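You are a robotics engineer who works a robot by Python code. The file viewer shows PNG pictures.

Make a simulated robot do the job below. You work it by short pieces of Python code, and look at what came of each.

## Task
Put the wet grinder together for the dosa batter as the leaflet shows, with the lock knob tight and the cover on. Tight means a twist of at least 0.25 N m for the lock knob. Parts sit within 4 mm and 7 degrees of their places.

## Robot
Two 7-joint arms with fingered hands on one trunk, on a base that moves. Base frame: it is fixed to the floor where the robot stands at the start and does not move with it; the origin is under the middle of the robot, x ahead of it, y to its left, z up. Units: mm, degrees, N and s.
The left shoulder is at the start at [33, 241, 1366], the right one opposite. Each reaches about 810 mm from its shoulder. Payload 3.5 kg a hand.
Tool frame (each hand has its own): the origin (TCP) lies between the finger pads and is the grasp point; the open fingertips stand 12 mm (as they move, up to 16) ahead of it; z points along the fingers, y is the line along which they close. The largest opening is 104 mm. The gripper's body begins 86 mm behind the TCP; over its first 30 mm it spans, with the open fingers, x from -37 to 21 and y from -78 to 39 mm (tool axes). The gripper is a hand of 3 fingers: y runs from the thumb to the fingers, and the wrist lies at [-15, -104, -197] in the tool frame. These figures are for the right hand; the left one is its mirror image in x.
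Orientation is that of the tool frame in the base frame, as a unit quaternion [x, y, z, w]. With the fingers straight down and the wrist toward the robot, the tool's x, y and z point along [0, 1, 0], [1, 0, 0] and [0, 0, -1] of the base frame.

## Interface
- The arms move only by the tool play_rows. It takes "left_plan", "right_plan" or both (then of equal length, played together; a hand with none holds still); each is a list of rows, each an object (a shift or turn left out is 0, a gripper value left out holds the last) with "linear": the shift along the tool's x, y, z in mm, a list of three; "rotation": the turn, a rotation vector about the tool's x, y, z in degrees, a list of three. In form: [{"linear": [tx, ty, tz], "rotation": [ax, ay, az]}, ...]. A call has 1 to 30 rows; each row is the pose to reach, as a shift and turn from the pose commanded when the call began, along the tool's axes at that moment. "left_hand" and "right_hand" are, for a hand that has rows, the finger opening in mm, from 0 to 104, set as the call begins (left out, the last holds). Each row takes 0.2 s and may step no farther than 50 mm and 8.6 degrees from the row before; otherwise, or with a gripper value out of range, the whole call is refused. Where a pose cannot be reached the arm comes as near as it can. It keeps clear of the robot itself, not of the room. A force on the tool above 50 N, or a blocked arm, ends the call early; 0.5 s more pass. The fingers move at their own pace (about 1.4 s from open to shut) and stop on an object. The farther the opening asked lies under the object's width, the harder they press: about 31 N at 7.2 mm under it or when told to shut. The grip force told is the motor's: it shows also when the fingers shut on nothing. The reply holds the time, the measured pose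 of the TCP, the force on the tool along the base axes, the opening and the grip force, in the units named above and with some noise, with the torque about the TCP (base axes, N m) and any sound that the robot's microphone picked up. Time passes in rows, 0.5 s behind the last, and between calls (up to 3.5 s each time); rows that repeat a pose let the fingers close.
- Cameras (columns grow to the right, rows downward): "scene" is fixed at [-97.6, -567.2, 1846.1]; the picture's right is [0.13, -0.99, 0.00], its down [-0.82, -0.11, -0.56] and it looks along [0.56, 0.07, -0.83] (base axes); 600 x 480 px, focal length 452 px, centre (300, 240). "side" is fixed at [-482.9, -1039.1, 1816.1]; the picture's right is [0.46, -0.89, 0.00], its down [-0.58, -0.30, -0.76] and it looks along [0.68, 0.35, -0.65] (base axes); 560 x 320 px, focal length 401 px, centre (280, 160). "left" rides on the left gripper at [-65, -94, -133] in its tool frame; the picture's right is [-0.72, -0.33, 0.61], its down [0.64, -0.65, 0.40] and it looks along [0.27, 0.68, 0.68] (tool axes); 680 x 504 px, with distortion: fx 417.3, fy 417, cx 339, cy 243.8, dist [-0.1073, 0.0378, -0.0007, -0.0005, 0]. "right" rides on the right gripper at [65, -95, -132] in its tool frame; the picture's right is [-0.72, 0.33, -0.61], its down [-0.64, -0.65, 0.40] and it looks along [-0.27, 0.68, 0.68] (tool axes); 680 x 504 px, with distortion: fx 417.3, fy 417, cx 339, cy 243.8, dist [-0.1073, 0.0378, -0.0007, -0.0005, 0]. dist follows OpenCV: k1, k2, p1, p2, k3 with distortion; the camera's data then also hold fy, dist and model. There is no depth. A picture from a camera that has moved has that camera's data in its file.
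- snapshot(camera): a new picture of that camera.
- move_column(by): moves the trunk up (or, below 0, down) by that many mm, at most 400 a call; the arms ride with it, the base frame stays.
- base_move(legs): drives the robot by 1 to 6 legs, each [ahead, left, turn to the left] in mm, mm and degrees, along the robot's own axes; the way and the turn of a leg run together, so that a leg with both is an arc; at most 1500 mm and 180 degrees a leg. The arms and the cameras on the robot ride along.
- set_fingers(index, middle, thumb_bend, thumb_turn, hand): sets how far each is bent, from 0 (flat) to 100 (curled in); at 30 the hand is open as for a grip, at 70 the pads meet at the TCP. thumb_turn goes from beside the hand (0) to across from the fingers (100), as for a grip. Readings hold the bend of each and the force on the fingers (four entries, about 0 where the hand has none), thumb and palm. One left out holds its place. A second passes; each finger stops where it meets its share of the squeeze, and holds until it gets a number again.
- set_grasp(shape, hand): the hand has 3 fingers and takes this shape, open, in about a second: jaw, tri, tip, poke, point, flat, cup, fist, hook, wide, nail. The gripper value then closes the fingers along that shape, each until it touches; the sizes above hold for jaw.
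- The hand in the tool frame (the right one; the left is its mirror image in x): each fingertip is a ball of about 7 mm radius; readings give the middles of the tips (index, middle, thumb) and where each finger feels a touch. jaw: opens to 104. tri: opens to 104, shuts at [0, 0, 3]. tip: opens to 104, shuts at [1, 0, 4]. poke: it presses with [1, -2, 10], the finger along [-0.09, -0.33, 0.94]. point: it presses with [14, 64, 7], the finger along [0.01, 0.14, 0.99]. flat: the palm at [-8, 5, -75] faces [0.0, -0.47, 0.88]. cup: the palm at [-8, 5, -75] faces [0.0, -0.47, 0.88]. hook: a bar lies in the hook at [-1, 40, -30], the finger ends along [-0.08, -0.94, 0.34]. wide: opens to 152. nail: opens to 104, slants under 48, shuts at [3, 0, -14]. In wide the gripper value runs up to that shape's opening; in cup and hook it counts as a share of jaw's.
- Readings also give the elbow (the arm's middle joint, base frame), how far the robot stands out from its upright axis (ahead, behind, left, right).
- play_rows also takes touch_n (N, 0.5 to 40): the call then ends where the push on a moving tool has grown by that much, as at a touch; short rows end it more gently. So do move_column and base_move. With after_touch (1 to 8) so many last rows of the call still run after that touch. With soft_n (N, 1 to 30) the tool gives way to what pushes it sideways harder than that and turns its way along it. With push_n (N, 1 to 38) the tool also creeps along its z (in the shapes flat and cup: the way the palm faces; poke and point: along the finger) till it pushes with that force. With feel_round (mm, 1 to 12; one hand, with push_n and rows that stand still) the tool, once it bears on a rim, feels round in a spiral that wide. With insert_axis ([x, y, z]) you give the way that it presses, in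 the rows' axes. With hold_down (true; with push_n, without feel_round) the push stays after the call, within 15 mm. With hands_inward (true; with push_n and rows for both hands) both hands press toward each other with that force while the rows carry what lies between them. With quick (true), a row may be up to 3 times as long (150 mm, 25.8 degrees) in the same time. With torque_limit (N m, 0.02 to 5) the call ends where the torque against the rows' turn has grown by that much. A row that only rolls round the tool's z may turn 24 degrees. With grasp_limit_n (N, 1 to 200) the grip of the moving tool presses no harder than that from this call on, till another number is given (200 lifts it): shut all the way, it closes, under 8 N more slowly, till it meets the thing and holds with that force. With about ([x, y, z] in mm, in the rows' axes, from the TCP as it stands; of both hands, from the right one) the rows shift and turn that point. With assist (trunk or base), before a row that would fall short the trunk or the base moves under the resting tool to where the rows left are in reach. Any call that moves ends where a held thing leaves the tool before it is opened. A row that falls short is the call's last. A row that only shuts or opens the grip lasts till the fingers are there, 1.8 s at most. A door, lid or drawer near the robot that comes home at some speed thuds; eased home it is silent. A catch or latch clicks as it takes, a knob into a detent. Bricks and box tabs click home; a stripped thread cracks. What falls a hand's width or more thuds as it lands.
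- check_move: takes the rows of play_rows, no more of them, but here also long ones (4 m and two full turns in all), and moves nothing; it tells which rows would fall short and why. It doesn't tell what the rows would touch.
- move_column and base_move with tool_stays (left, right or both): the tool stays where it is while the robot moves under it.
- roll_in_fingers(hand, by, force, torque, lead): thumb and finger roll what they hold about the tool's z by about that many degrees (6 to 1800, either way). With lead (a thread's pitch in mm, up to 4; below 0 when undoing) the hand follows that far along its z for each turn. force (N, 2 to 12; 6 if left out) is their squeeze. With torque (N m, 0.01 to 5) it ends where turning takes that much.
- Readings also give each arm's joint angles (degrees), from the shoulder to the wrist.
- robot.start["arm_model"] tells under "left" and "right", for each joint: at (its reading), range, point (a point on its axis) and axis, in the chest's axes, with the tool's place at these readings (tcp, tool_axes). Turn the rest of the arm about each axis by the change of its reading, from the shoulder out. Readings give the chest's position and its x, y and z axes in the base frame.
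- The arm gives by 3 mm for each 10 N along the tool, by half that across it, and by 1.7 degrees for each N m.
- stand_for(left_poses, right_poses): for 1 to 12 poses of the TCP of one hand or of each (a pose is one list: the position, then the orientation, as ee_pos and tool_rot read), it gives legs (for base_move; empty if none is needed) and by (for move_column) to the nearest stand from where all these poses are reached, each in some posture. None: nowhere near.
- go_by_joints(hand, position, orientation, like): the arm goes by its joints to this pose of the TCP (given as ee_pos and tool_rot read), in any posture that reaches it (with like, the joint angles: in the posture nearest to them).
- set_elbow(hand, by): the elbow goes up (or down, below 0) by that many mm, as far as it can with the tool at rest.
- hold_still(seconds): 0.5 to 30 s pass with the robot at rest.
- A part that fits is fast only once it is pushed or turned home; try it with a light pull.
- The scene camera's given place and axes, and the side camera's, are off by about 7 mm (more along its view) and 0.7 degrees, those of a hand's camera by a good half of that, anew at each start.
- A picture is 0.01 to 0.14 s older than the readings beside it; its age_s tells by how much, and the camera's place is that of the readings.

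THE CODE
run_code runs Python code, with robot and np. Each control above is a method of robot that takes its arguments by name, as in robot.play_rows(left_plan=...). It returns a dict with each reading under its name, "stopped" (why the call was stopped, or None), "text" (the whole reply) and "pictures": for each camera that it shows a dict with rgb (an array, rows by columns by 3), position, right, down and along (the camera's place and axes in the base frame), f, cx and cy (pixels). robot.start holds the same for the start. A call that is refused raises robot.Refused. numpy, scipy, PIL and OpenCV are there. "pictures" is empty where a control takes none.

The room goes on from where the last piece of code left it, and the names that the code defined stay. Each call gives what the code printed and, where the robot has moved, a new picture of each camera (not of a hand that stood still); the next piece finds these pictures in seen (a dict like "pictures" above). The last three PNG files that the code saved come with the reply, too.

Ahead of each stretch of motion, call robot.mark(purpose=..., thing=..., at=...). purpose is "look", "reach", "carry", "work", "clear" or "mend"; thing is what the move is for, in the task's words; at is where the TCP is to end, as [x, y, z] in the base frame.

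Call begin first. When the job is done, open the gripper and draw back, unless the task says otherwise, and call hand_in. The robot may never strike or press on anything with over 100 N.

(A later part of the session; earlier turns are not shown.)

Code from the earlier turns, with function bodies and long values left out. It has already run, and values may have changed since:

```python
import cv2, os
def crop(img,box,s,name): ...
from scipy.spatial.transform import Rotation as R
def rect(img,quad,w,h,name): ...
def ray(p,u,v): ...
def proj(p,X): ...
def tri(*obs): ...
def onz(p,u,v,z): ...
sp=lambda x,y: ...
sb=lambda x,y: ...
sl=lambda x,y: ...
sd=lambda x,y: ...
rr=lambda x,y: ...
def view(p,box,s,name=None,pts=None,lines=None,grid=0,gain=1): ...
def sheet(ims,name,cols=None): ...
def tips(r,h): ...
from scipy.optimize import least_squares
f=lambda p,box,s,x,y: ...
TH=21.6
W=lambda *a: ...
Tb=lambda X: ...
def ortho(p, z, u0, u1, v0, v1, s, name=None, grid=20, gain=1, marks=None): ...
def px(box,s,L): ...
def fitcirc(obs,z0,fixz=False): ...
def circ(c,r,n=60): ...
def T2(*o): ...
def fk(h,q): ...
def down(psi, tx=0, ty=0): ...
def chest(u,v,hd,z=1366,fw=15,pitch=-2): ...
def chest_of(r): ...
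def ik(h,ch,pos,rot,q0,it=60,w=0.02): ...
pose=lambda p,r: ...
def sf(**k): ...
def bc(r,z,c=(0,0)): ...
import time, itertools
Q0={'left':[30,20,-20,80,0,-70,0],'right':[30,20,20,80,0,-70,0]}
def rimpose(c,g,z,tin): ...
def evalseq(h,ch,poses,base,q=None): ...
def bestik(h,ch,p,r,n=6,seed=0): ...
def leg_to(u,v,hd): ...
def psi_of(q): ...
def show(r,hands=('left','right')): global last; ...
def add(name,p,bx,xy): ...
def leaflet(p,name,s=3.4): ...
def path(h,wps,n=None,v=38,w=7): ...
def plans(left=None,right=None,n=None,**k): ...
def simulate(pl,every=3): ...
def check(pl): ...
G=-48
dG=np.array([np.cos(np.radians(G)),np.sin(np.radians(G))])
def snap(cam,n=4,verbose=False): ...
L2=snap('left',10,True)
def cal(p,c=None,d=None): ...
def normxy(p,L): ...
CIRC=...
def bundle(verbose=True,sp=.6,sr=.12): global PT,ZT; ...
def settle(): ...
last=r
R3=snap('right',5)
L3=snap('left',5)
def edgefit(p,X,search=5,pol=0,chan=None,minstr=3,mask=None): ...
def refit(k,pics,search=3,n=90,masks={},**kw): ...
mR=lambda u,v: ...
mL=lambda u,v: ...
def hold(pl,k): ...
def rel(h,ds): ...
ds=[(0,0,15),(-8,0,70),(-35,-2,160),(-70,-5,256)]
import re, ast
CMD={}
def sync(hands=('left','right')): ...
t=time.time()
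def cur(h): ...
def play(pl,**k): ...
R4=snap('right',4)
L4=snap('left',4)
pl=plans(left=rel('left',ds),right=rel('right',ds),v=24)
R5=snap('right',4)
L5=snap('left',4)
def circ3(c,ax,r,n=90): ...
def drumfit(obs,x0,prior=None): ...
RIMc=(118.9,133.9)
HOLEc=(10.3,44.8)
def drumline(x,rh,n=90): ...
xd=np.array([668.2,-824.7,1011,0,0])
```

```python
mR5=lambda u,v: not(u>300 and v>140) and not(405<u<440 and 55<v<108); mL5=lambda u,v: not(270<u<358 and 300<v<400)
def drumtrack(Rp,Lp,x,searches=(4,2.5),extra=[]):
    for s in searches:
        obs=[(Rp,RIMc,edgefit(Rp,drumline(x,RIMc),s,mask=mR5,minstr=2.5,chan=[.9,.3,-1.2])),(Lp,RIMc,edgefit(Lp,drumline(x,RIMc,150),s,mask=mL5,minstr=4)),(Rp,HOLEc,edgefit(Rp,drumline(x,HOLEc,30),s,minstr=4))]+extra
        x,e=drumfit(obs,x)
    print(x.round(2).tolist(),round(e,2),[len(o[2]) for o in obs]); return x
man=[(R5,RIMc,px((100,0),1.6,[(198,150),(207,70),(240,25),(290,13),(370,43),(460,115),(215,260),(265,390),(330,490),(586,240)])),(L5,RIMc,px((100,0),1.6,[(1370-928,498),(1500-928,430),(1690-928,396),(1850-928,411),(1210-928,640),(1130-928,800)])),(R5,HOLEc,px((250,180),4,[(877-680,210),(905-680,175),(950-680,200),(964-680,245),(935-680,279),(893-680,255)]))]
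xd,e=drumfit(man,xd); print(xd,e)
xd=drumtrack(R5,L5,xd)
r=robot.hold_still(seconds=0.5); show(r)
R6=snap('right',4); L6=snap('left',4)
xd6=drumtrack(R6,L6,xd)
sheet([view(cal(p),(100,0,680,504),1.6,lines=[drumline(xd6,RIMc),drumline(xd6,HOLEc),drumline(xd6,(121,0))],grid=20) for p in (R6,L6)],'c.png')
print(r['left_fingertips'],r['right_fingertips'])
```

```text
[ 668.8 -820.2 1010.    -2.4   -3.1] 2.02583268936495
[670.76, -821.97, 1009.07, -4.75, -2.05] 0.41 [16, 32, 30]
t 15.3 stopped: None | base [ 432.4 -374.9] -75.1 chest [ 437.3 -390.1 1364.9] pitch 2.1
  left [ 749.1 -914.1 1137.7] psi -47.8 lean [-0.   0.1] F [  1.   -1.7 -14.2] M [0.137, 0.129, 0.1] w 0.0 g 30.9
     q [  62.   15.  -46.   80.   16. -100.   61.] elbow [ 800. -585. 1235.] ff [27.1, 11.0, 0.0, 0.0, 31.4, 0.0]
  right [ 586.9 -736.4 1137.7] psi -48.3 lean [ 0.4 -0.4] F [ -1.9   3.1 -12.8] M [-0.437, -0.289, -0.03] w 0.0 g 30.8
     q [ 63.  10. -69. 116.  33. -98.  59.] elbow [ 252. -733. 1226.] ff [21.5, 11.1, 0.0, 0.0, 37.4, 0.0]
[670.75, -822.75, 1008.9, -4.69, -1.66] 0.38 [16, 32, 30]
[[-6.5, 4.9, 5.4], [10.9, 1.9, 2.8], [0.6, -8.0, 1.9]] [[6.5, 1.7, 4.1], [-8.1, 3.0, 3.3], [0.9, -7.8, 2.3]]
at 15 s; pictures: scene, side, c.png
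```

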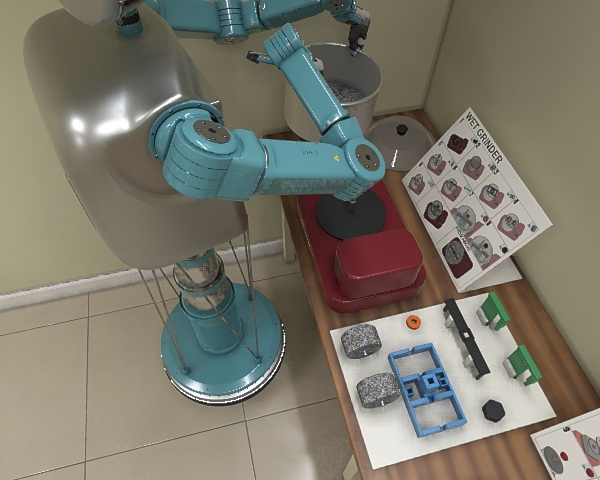

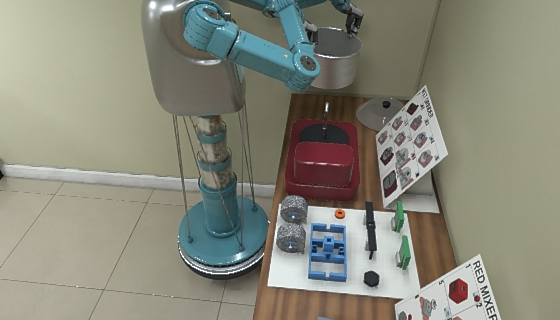

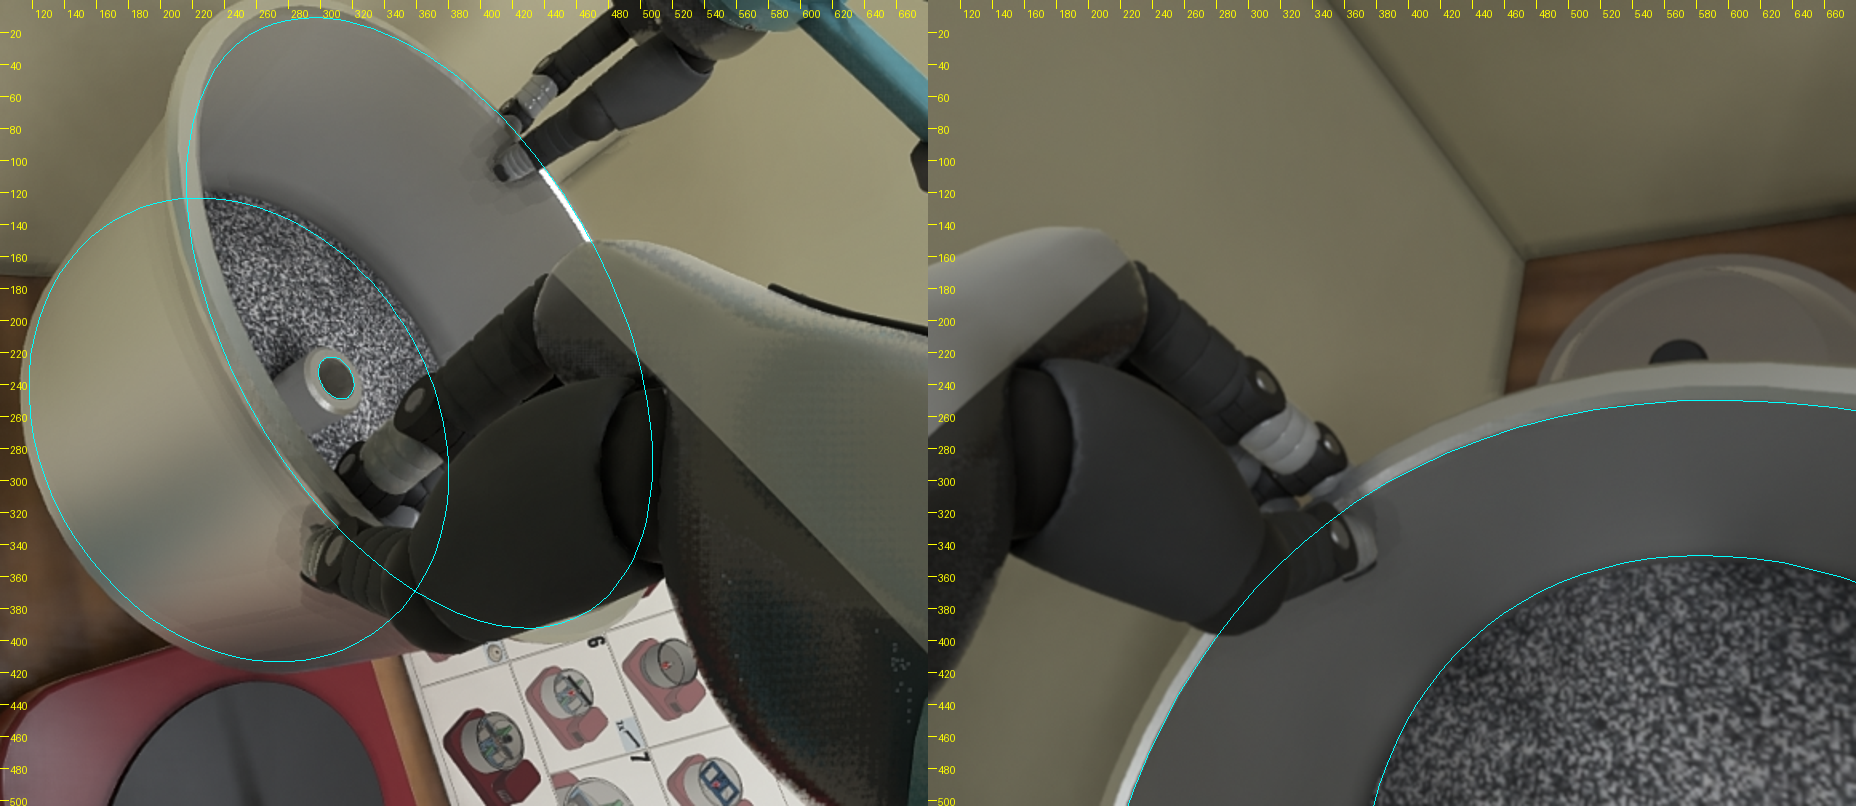

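```python
X0d=np.array([738.4,-819.6,764.7,0,0])
fl=[(R3,px((100,0),3.3,[(400,381),(520,388),(650,425),(780,500),(900,635)])),(L3,px((180,180),2.8,[(510,860),(600,670),(720,550),(900,460),(1130,428),(1390,470)])),(L2,px((330,120),3.6,[(318,1350),(360,1130),(500,965),(740,895),(950,945)]))]
for p,L in fl: print([round(np.hypot(*(Tb(onz(cal(p),*a,z))[:2]-X0d[:2])),1) for z in (775,) for a in L],[round(np.hypot(*(Tb(onz(cal(p),*a,z))[:2]-X0d[:2])),1) for z in (783,) for a in L])
def track(pa,pb,mask,q=.01):
    a=cv2.cvtColor(pa['rgb'],cv2.COLOR_RGB2GRAY); b=cv2.cvtColor(pb['rgb'],cv2.COLOR_RGB2GRAY)
    ys,xs=np.nonzero(mask[::12,::12]); out=[]
    for x,y in zip(xs*12,ys*12):
        k=9;s=28
        if min(x,y)<k+s or x>679-k-s or y>503-k-s or not mask[y-k:y+k+1,x-k:x+k+1].all(): continue
        m=cv2.matchTemplate(b[y-k-s:y+k+s+1,x-k-s:x+k+s+1],a[y-k:y+k+1,x-k:x+k+1],cv2.TM_CCOEFF_NORMED); j,i=np.unravel_index(m.argmax(),m.shape)
        if m[j,i]<.55 or min(i,j)<1 or max(i,j)>2*s-1: continue
        dx=.5*(m[j,i-1]-m[j,i+1])/(m[j,i-1]-2*m[j,i]+m[j,i+1]); dy=.5*(m[j-1,i]-m[j+1,i])/(m[j-1,i]-2*m[j,i]+m[j+1,i])
        out.append((x,y,x+i-s+dx,y+j-s+dy))
    return np.array(out)
def poly(L): m=np.zeros((504,680),np.uint8); cv2.fillPoly(m,[np.int32(L)],1); return m
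MR=poly([(220,120),(290,125),(345,165),(378,205),(350,232),(335,210),(300,200),(270,230),(240,180)]); ML=poly([(385,495),(420,410),(500,355),(590,340),(679,358),(679,503)])
a=track(R5,R6,MR); b=track(L5,L6,ML); print('creep px',np.median(a[:,2:]-a[:,:2],0).round(2).tolist(),np.median(b[:,2:]-b[:,:2],0).round(2).tolist(),len(a),len(b))
a=track(R4,R6,MR); b=track(L4,L6,ML); print(len(a),len(b),np.median(a[:,2:]-a[:,:2],0),np.median(b[:,2:]-b[:,:2],0))
view(R6,(100,0,500,430),3.3,'a.png',grid=20,gain=1.2)
```

```text
[np.float64(124.4), np.float64(124.9), np.float64(128.2), np.float64(132.6), np.float64(130.4)] [np.float64(119.1), np.float64(117.5), np.float64(118.7), np.float64(121.5), np.float64(118.8)]
[np.float64(125.2), np.float64(124.9), np.float64(123.2), np.float64(121.5), np.float64(120.9), np.float64(121.0)] [np.float64(120.1), np.float64(120.7), np.float64(119.8), np.float64(118.9), np.float64(118.9), np.float64(119.3)]
[np.float64(122.5), np.float64(124.0), np.float64(123.1), np.float64(121.2), np.float64(119.1)] [np.float64(118.3), np.float64(120.3), np.float64(120.4), np.float64(119.7), np.float64(118.4)]
creep px [0.19, -0.26] [0.12, -0.19] 36 140
34 140 [-7.8  6. ] [ 8.6 12.6]
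at 15 s; pictures: a.png
```

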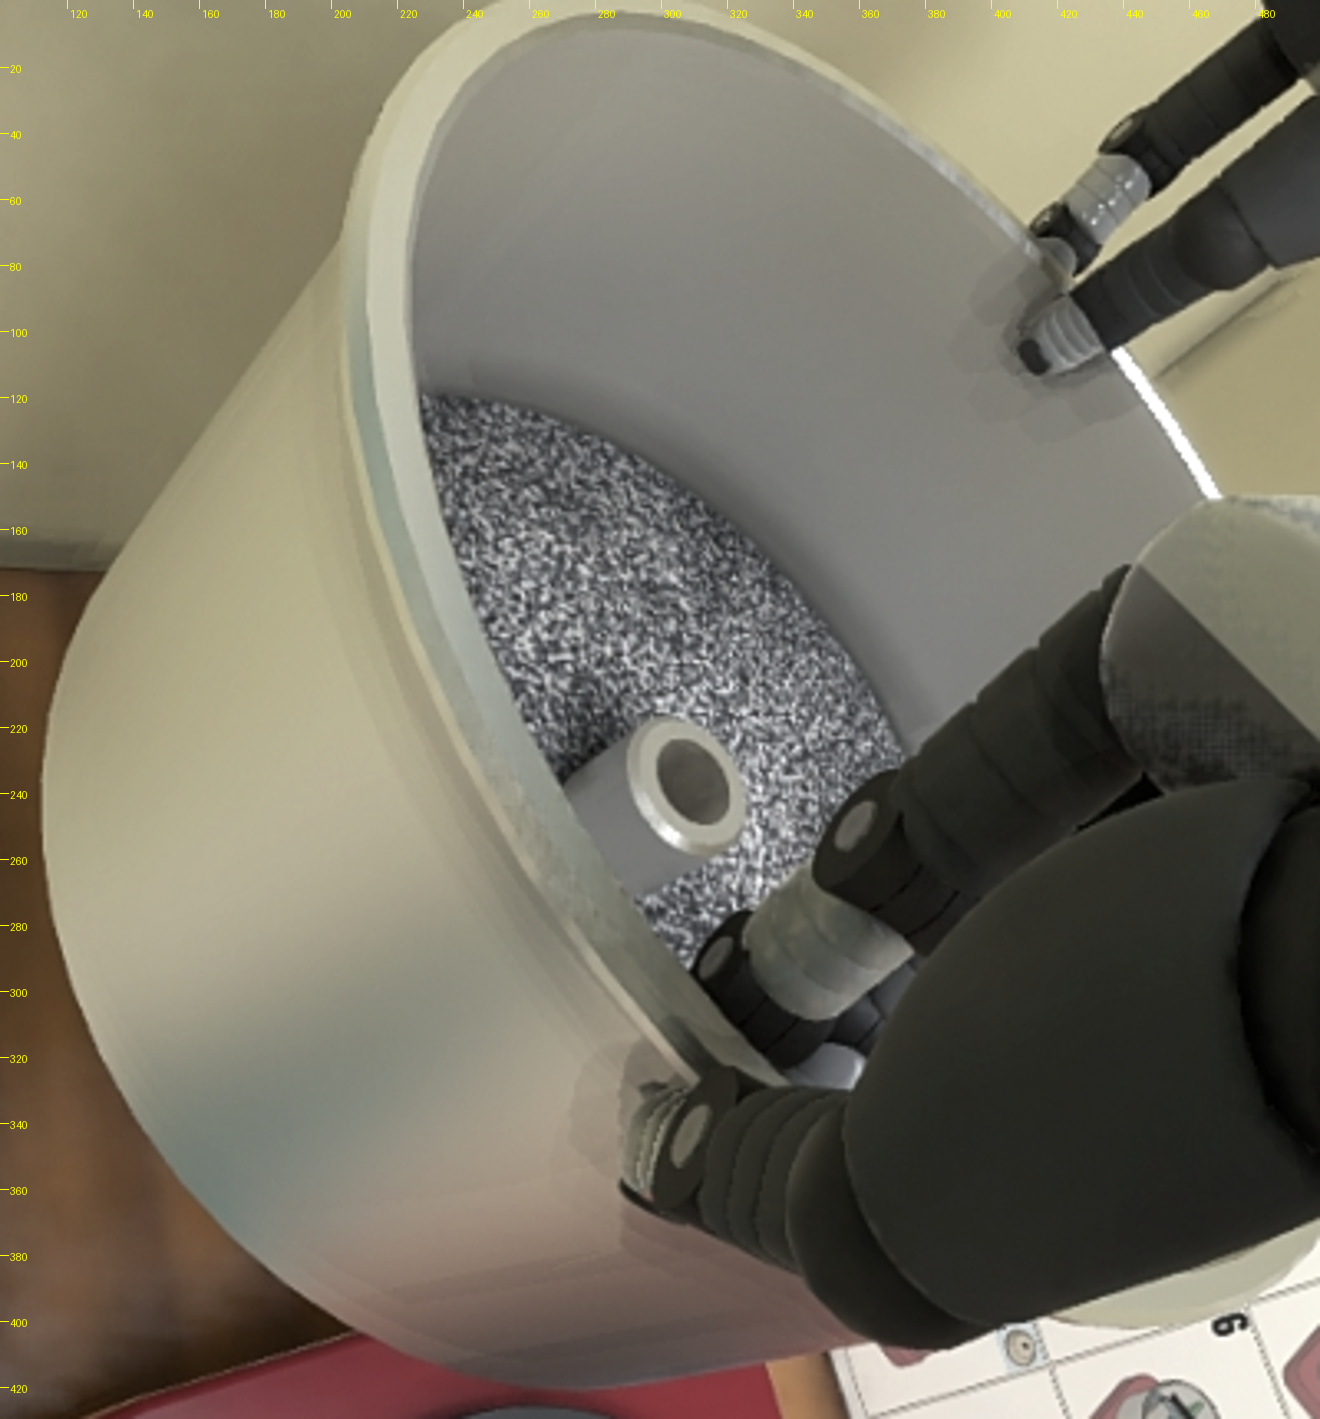

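```python
FLOORh=18.8
def drum6(Rp,Lp,x0,rimpx=None,holepx=None):
    a=track(R4,Rp,MR); b=track(L4,Lp,ML)
    A3=[np.array([Tb(onz(cal(p0),u,v,764.7+FLOORh)) for u,v in t[:,:2]])-X0d[:3] for p0,t in ((R4,a),(L4,b))]
    cr,cl=cal(Rp),cal(Lp); Bm=np.c_[cr['right'],cr['down'],cr['along']]
    cs=[(rh,normxy(Rp,L)@Bm.T) for rh,L in ((RIMc,rimpx),(HOLEc,holepx)) if L]
    def res(x):
        Rm=R.from_rotvec([-x[4],x[3],x[5]],degrees=True); out=[]
        for p,t,X in ((cr,a,A3[0]),(cl,b,A3[1])): out.append((proj(p,W(x[:3]+Rm.apply(X)))-t[:,2:]).ravel()*.5)
        ax=W(Rm.apply([0,0,1]))
        for (r_,h),D in cs:
            c=W(x[:3])+h*ax; t=((c-cr['position'])@ax)/(D@ax); Q=cr['position']+D*t[:,None]; out.append((np.linalg.norm(Q-c,axis=1)-r_)/(t/417))
        return np.concatenate(out)
    s=least_squares(res,np.r_[x0[:5],0],loss='soft_l1',f_scale=.5); print(s.x.round(2).tolist(),np.median(abs(s.fun)).round(2),len(a),len(b)); return s.x
rimpx=px((100,0),3.3,[(412,270),(425,165),(470,85),(540,42),(620,27),(720,45),(850,110),(960,200),(1210,498)])
x6=drum6(R6,L6,xd6); x6=drum6(R6,L6,x6,rimpx,edgefit(R6,drumline(x6,HOLEc,30),2.5,minstr=4))
D6=snap('side',3); S6=snap('scene',3)
ls=[drumline(x6,RIMc),drumline(x6,HOLEc),drumline(x6,(122,2))]
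sheet([view(cal(R6),(100,0,560,504),1.6,lines=ls),view(cal(D6),(290,15,385,100),8,lines=ls),view(cal(S6),(275,30,395,150),6.5,lines=ls)],'c.png')
```

```text
[668.86, -820.13, 1009.7, -2.61, -2.36, -0.67] 0.06 34 140
[668.53, -820.1, 1010.08, -2.76, -3.03, -0.38] 0.14 34 140
at 15 s; pictures: none, as the robot has not moved
```

View /workdir/runs/start0/c.png

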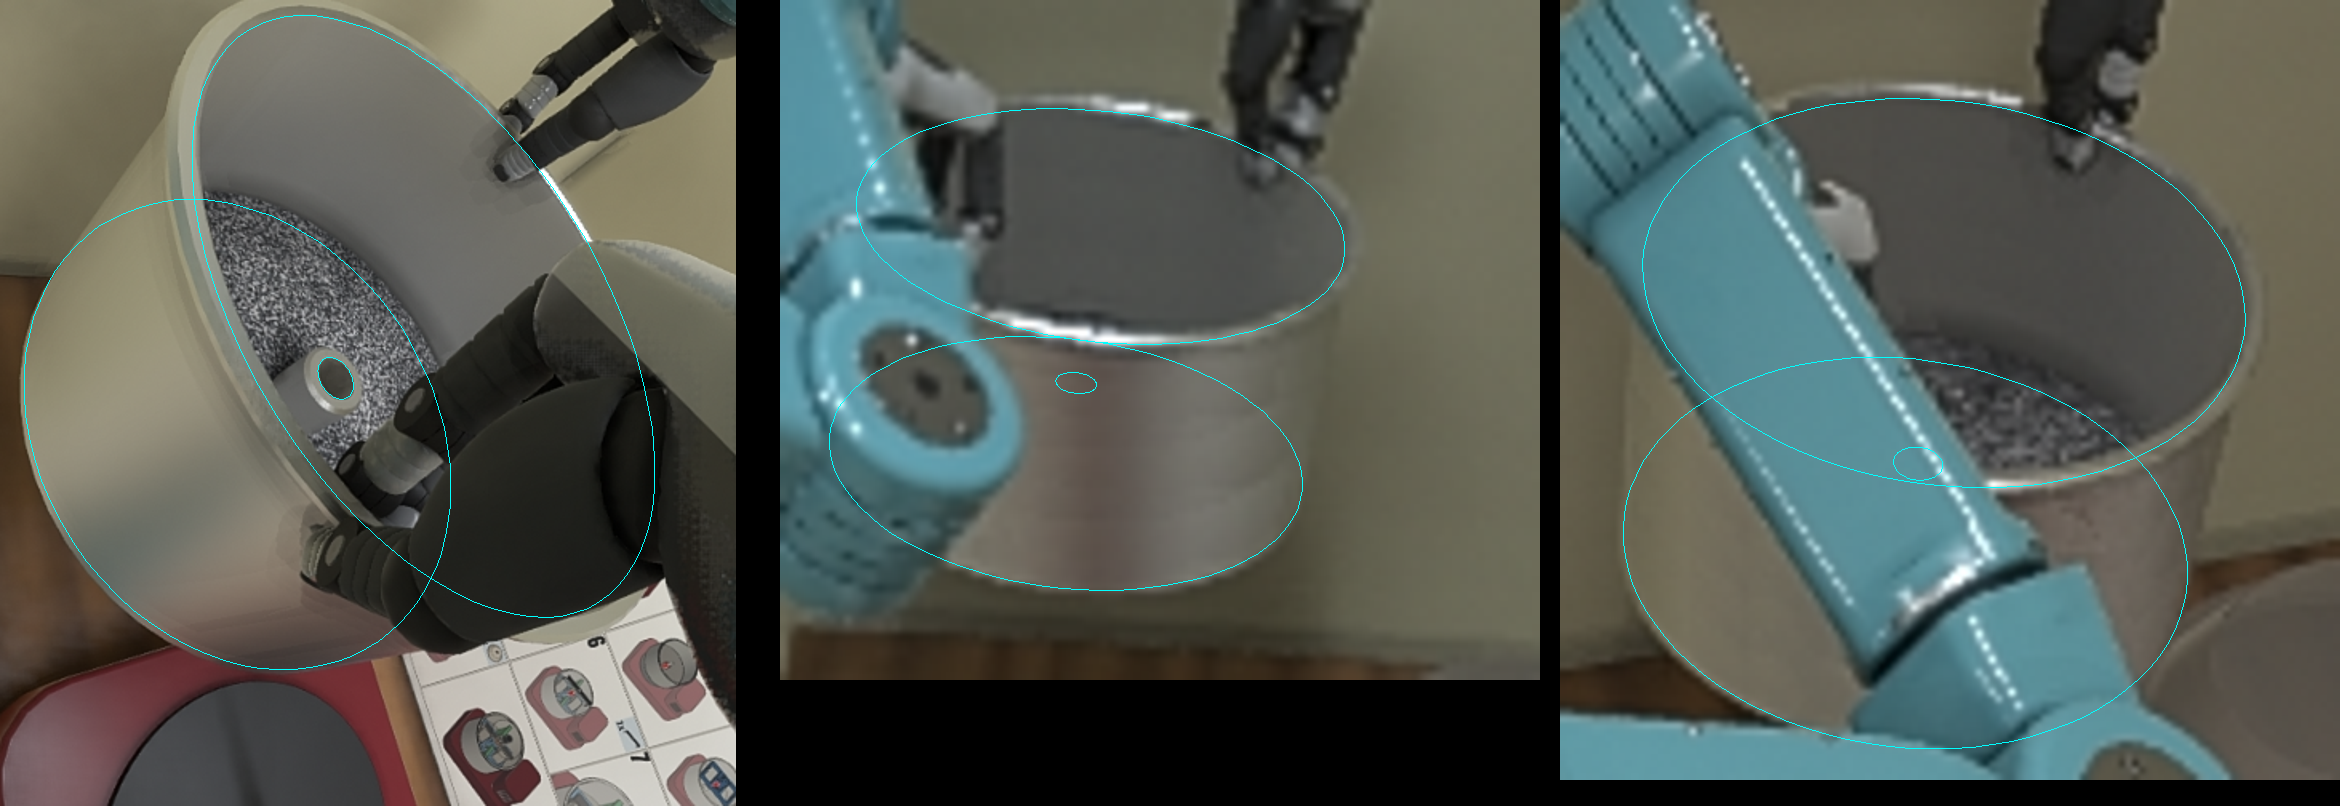

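```python
SH=np.array([443.6,-830.1])
tasks=[((-57,-855,828),-90),((443,-830,1095),-90),((443,-830,950),-90),((75,-740,822),-90),((502,-830,1060),-90),((502,-830,925),-90),((-45,-740,822),-90),((385,-830,925),-90)]
for u0,v0,hd in itertools.product([250,290],[-378,-405],[-82,-75]):
    ch=chest(u0,v0,hd); o=[]
    for h,gg,ti in (('left',G,1),('right',G+180,0)):
        q=last[h+'_joint angles']; m=[]
        for z in (1152,970):
            q,e,mm,P=ik(h,ch,*rimpose(SH+[5,1],gg,z,ti),q); m.append((round(e),round(mm)))
        o.append(m)
    q=Q0['right']; m=[]
    for p,ps in tasks:
        q,e,mm,P=ik('right',ch,W(p),down(ps),q,it=40); m.append((round(e),round(mm)))
    print(u0,v0,hd,o,m)
```

```text
250 -378 -82 [[(0, 21), (0, 36)], [(0, 27), (0, 36)]] [(0, 36), (0, 6), (0, 6), (0, 39), (59, 0), (220, 0), (0, 40), (0, 17)]
250 -378 -75 [[(0, 22), (0, 37)], [(0, 21), (0, 35)]] [(0, 36), (0, 9), (0, 14), (0, 35), (0, 5), (59, 0), (0, 37), (0, 25)]
250 -405 -82 [[(0, 20), (0, 33)], [(0, 23), (0, 36)]] [(0, 36), (0, 5), (0, 7), (0, 35), (45, 0), (160, 0), (0, 37), (0, 18)]
250 -405 -75 [[(0, 22), (0, 36)], [(0, 18), (0, 32)]] [(0, 35), (0, 6), (0, 13), (0, 32), (0, 5), (24, 0), (0, 35), (0, 25)]
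290 -378 -82 [[(0, 20), (0, 34)], [(0, 20), (0, 34)]] [(0, 38), (0, 10), (0, 14), (0, 38), (0, 5), (28, 0), (0, 43), (0, 25)]
290 -378 -75 [[(0, 22), (0, 32)], [(0, 14), (0, 28)]] [(0, 38), (0, 6), (0, 19), (0, 35), (0, 12), (0, 9), (0, 40), (0, 28)]
290 -405 -82 [[(0, 19), (0, 30)], [(0, 16), (0, 30)]] [(0, 38), (0, 6), (0, 14), (0, 35), (0, 5), (0, 0), (0, 39), (0, 25)]
290 -405 -75 [[(0, 21), (0, 34)], [(0, 10), (0, 25)]] [(0, 37), (0, 4), (0, 18), (0, 32), (0, 11), (0, 10), (0, 38), (0, 25)]
at 15 s; pictures: none, as the robot has not moved
```

```python
def both(d,rv=(0,0,0),c=None,n=None,v=24):
    """shift both hands by d and turn by rv (table axes) about c"""
    Rv=R.from_rotvec(W(np.array(rv,float)),degrees=True); c=(CMD['left'][0]+CMD['right'][0])/2 if c is None else W(c)
    w={h:[(Tb(c+Rv.apply(CMD[h][0]-c))+np.array(d,float),Rv*CMD[h][1])] for h in CMD}
    return plans(left=w['left'],right=w['right'],n=n,v=v)
pl=both((-87,6.6,16),(-3.03,2.76,0),n=6)
t=robot.check_move(**pl)['text']; print(t)
assert 'every row' in t
r=play(pl)
R7=snap('right',3); L7=snap('left',3)
x7=drum6(R7,L7,[575.6,-820,1026,0,0]); x7=drum6(R7,L7,x7,None,edgefit(R7,drumline(x7,HOLEc,30),2.5,minstr=4))
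```

```text
every row is in reach
left fingertips at the last pose, as now bent (base frame): [[951.0, -607.0, 1151.0], [955.0, -591.0, 1151.0], [942.0, -596.0, 1153.0]]
right fingertips at the last pose, as now bent (base frame): [[738.0, -490.0, 1149.0], [733.0, -503.0, 1151.0], [727.0, -490.0, 1152.0]]
t 17.0 stopped: None | base [ 432.4 -374.9] -75.1 chest [ 436.3 -388.4 1366.4] pitch 2.1
  left [ 662.3 -907.  1154.1] psi -47.5 lean [-2.6 -3.2] F [  2.4  -3.1 -13.4] M [0.17, 0.105, 0.12] w 0.0 g 30.7
     q [  68.   11.  -57.   84.   22. -103.   77.] elbow [ 778. -607. 1257.] ff [28.4, 7.9, 0.0, 0.1, 28.2, 0.0]
  right [ 501.4 -730.4 1153. ] psi -48.3 lean [-2.4 -3.3] F [ -1.6   2.  -13.6] M [-0.376, -0.378, -0.07] w 0.0 g 30.9
     q [  66.   23.  -69.  133.   39. -103.   62.] elbow [ 186. -746. 1245.] ff [23.0, 7.0, 0.1, 0.0, 36.6, 0.0]
  >> left joints allow a turn about the tool's z of: [130.0, -60.0]
  >> right joints allow a turn about the tool's z of: [90.0, -140.0]
[577.93, -817.52, 1028.51, -0.26, -1.9, -0.79] 0.06 31 140
[578.06, -817.58, 1028.08, -0.22, -1.45, -0.9] 0.09 31 140
at 17 s; pictures: scene, right, left, side
```

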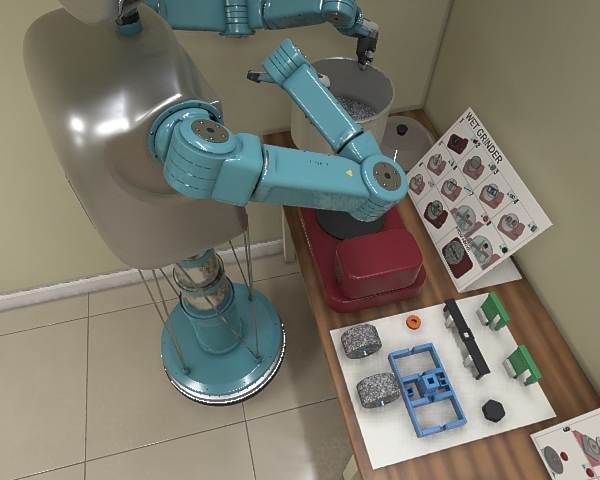

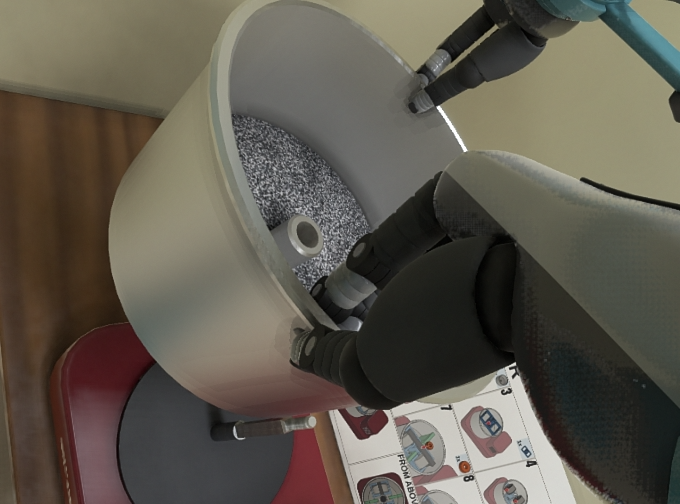

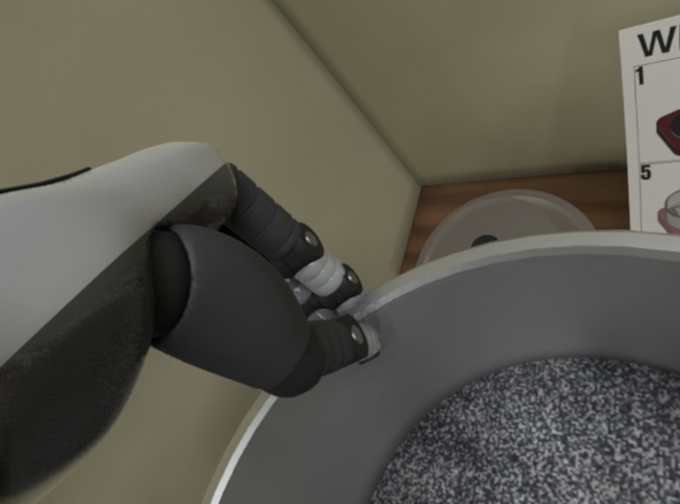

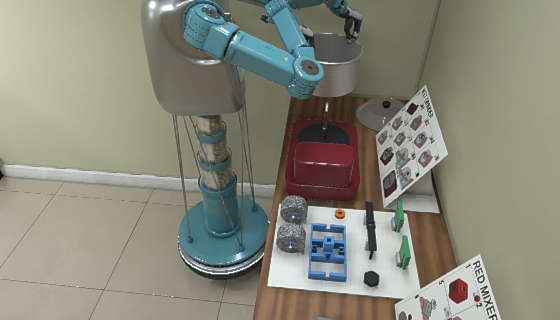

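```python
sh=Tb(PT['shafttop']); tt=Tb(CIRC['tt']['x'][:3])
view(cal(R7),(100,340,340,504),5.5,'a.png',lines=[circ(sh,5),circ(tt,100.3),circ([*sh[:2],889],9),circ(tt,9)],grid=20,gain=1.3)
leaflet(R7,'b.png')
```

```text
at 17 s; pictures: a.png, b.png
```

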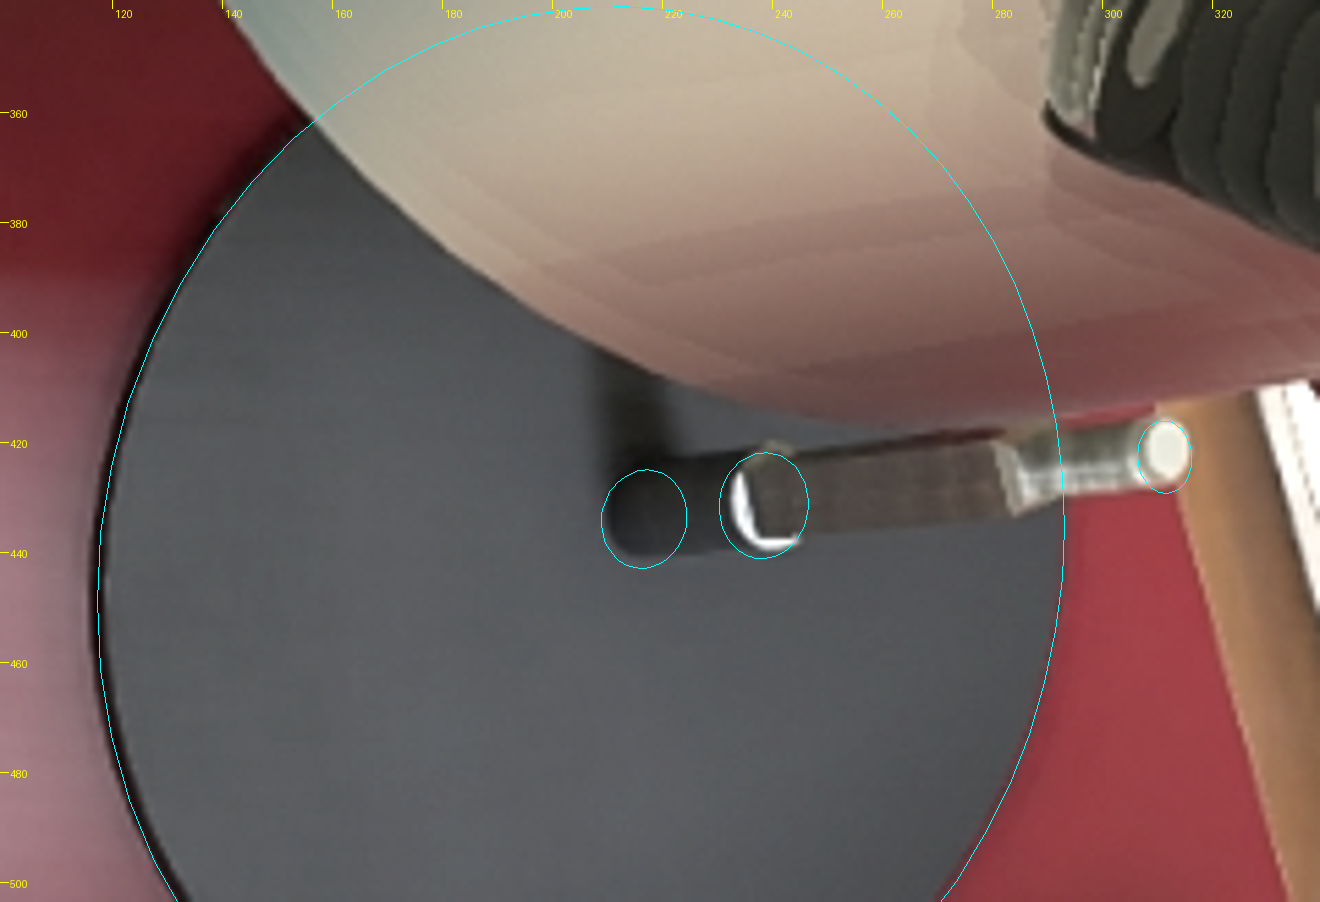

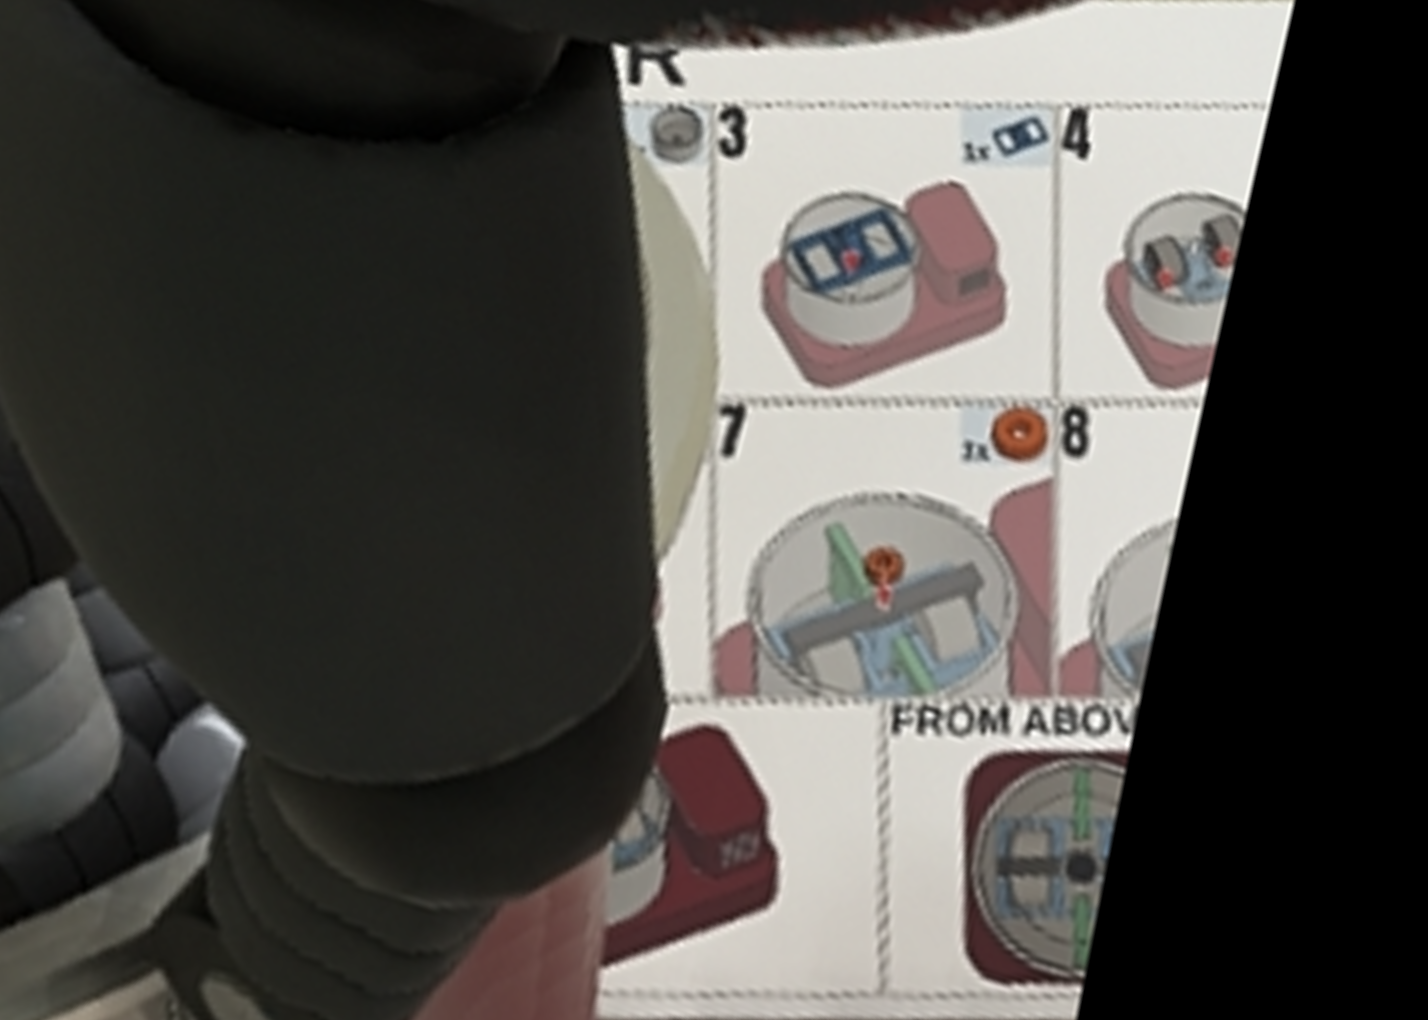

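```python
SH=np.array([444.2,-830.0])
def base_to(u,v,hd,**k):
    global last
    x,y,h=last['robot x, y, heading']
    r=robot.base_move(legs=[leg_to(u,v,hd)],**k); show(r)
    x2,y2,h2=r['robot x, y, heading']; Rz=R.from_euler('z',h2-h,degrees=True)
    for a in CMD: CMD[a]=(np.array([x2,y2,0])+Rz.apply(CMD[a][0]-[x,y,0]),Rz*CMD[a][1])
    return r
b=Tb([*last['robot x, y, heading'][:2],0])
r=base_to(b[0]+SH[0]-x7[0],b[1]+SH[1]-x7[1],last['robot x, y, heading'][2]-TH)
R8=snap('right',3); L8=snap('left',3)
x8=drum6(R8,L8,[444,-830,1026,0,0]); x8=drum6(R8,L8,x8,None,edgefit(R8,drumline(x8,HOLEc,30),2.5,minstr=4))
D8=snap('side',4)
view(cal(R8),(0,0,680,504),2,'a.png',lines=[circ(tt,100.3),drumline(x8,RIMc),drumline(x8,HOLEc),drumline(x8,(122,2))],pts=[PT['leafBR'],PT['mat1'],PT['mat3'],PT['tabFL']])
```

```text
t 19.0 stopped: None | base [ 303.4 -387.6] -74.9 chest [ 303.1 -401.1 1366.4] pitch 2.1
  left [ 528.8 -920.1 1154.5] psi -47.5 lean [-2.6 -3. ] F [  2.9  -3.2 -13.5] M [0.191, 0.129, 0.07] w 0.0 g 30.9
     q [  68.   11.  -57.   84.   22. -103.   77.] elbow [ 645. -618. 1252.] ff [28.3, 7.3, 0.1, 0.0, 27.5, 0.0]
  right [ 367.  -743.3 1153.6] psi -48.1 lean [-2.5 -3.4] F [ -2.2   3.2 -12. ] M [-0.405, -0.345, -0.08] w 0.0 g 31.1
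     q [  66.   23.  -69.  133.   39. -103.   62.] elbow [  54. -756. 1248.] ff [22.8, 7.1, 0.0, 0.0, 36.7, 0.1]
[443.94, -830.79, 1026.03, -0.44, -0.72, -0.78] 0.1 31 140
[443.89, -830.7, 1026.55, 0.21, -0.69, -0.91] 0.13 31 140
at 19 s; pictures: scene, right, left, side, a.png
```

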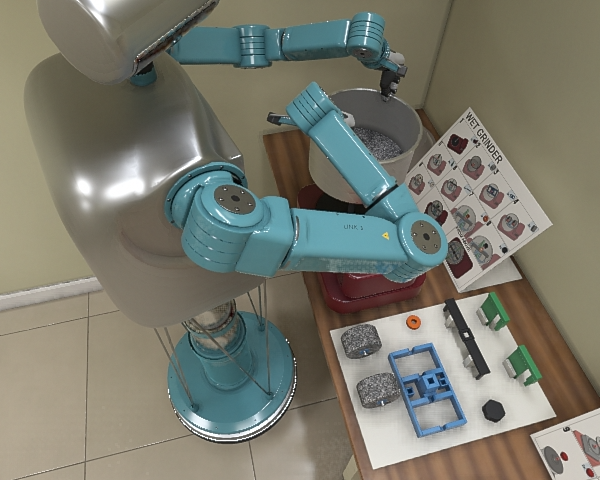

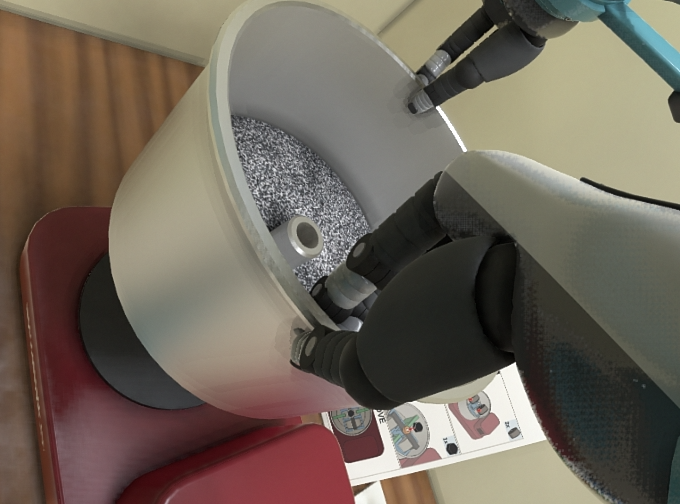

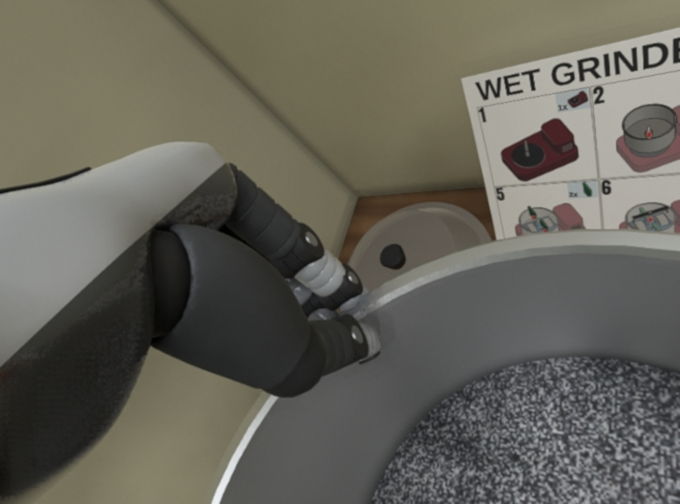

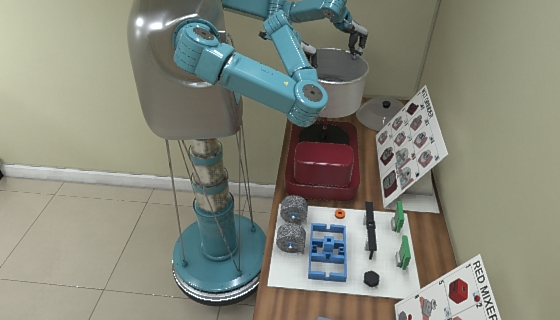

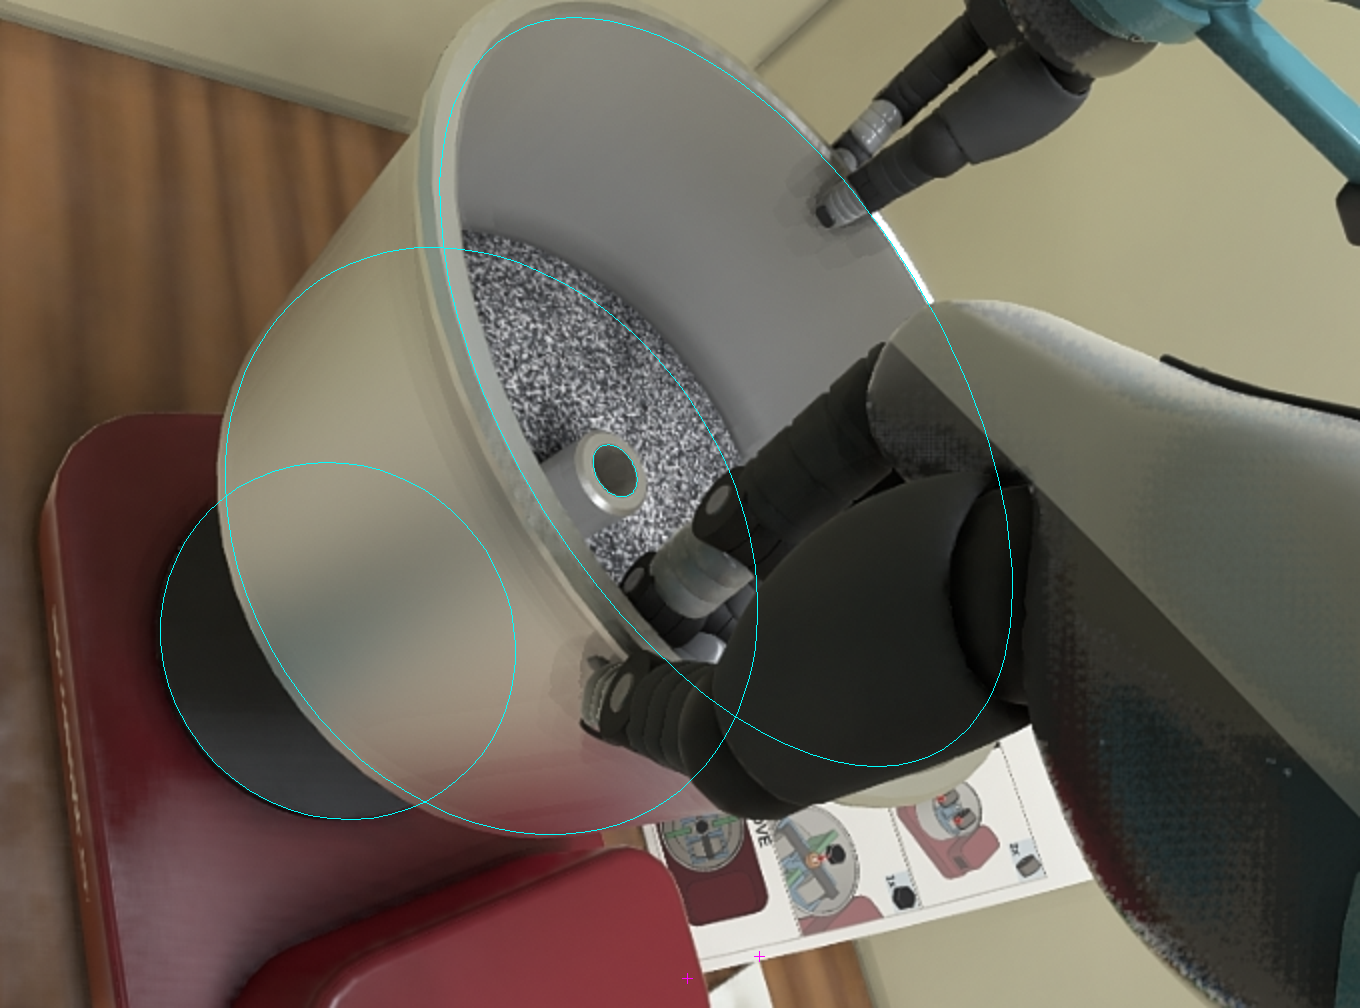

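```python
rp=px((0,0),2,[(457,160),(468,95),(505,42),(575,13),(660,30),(750,80),(930,303)])
x8=drum6(R8,L8,x8,rp,edgefit(R8,drumline(x8,HOLEc,30),2.5,minstr=4))
leaflet(R8,'b.png')
d=np.r_[SH-x8[:2],0]; print(d)
ds=[d+[0,0,-10],d+[0,0,-75]]
pl=plans(left=rel('left',ds),right=rel('right',ds),n=15)
r=play(pl,touch_n=5)
R9=snap('right',3); L9=snap('left',3)
view(R9,(240,180,380,300),7,'a.png',gain=1.3)
```

```text
[444.21, -830.54, 1026.63, -0.41, -1.11, -0.97] 0.18 31 140
[-0.   0.5  0. ]
t 22.8 stopped: None | base [ 303.3 -387.7] -74.9 chest [ 302.8 -400.8 1366.4] pitch 2.1
  left [ 527.4 -921.2 1077.9] psi -47.5 lean [-2.6 -3. ] F [  1.9  -3.3 -14.7] M [0.176, 0.092, 0.11] w 0.0 g 31.3
     q [ 60.  11. -60.  81.  18. -95.  79.] elbow [ 641. -599. 1220.] ff [28.8, 6.1, 0.1, 0.0, 27.0, 0.1]
  right [ 367.2 -742.  1078.3] psi -48.1 lean [-2.5 -3.4] F [ -3.2   3.  -12.5] M [-0.407, -0.323, -0.08] w 0.0 g 31.4
     q [ 57.  26. -77. 130.  26. -94.  62.] elbow [  33. -734. 1209.] ff [22.3, 6.6, 0.0, 0.1, 35.6, 0.1]
  >> left joints allow a turn about the tool's z of: [130.0, -60.0]
  >> right joints allow a turn about the tool's z of: [30.0, -140.0]
at 23 s; pictures: scene, right, left, side, b.png, a.png
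```

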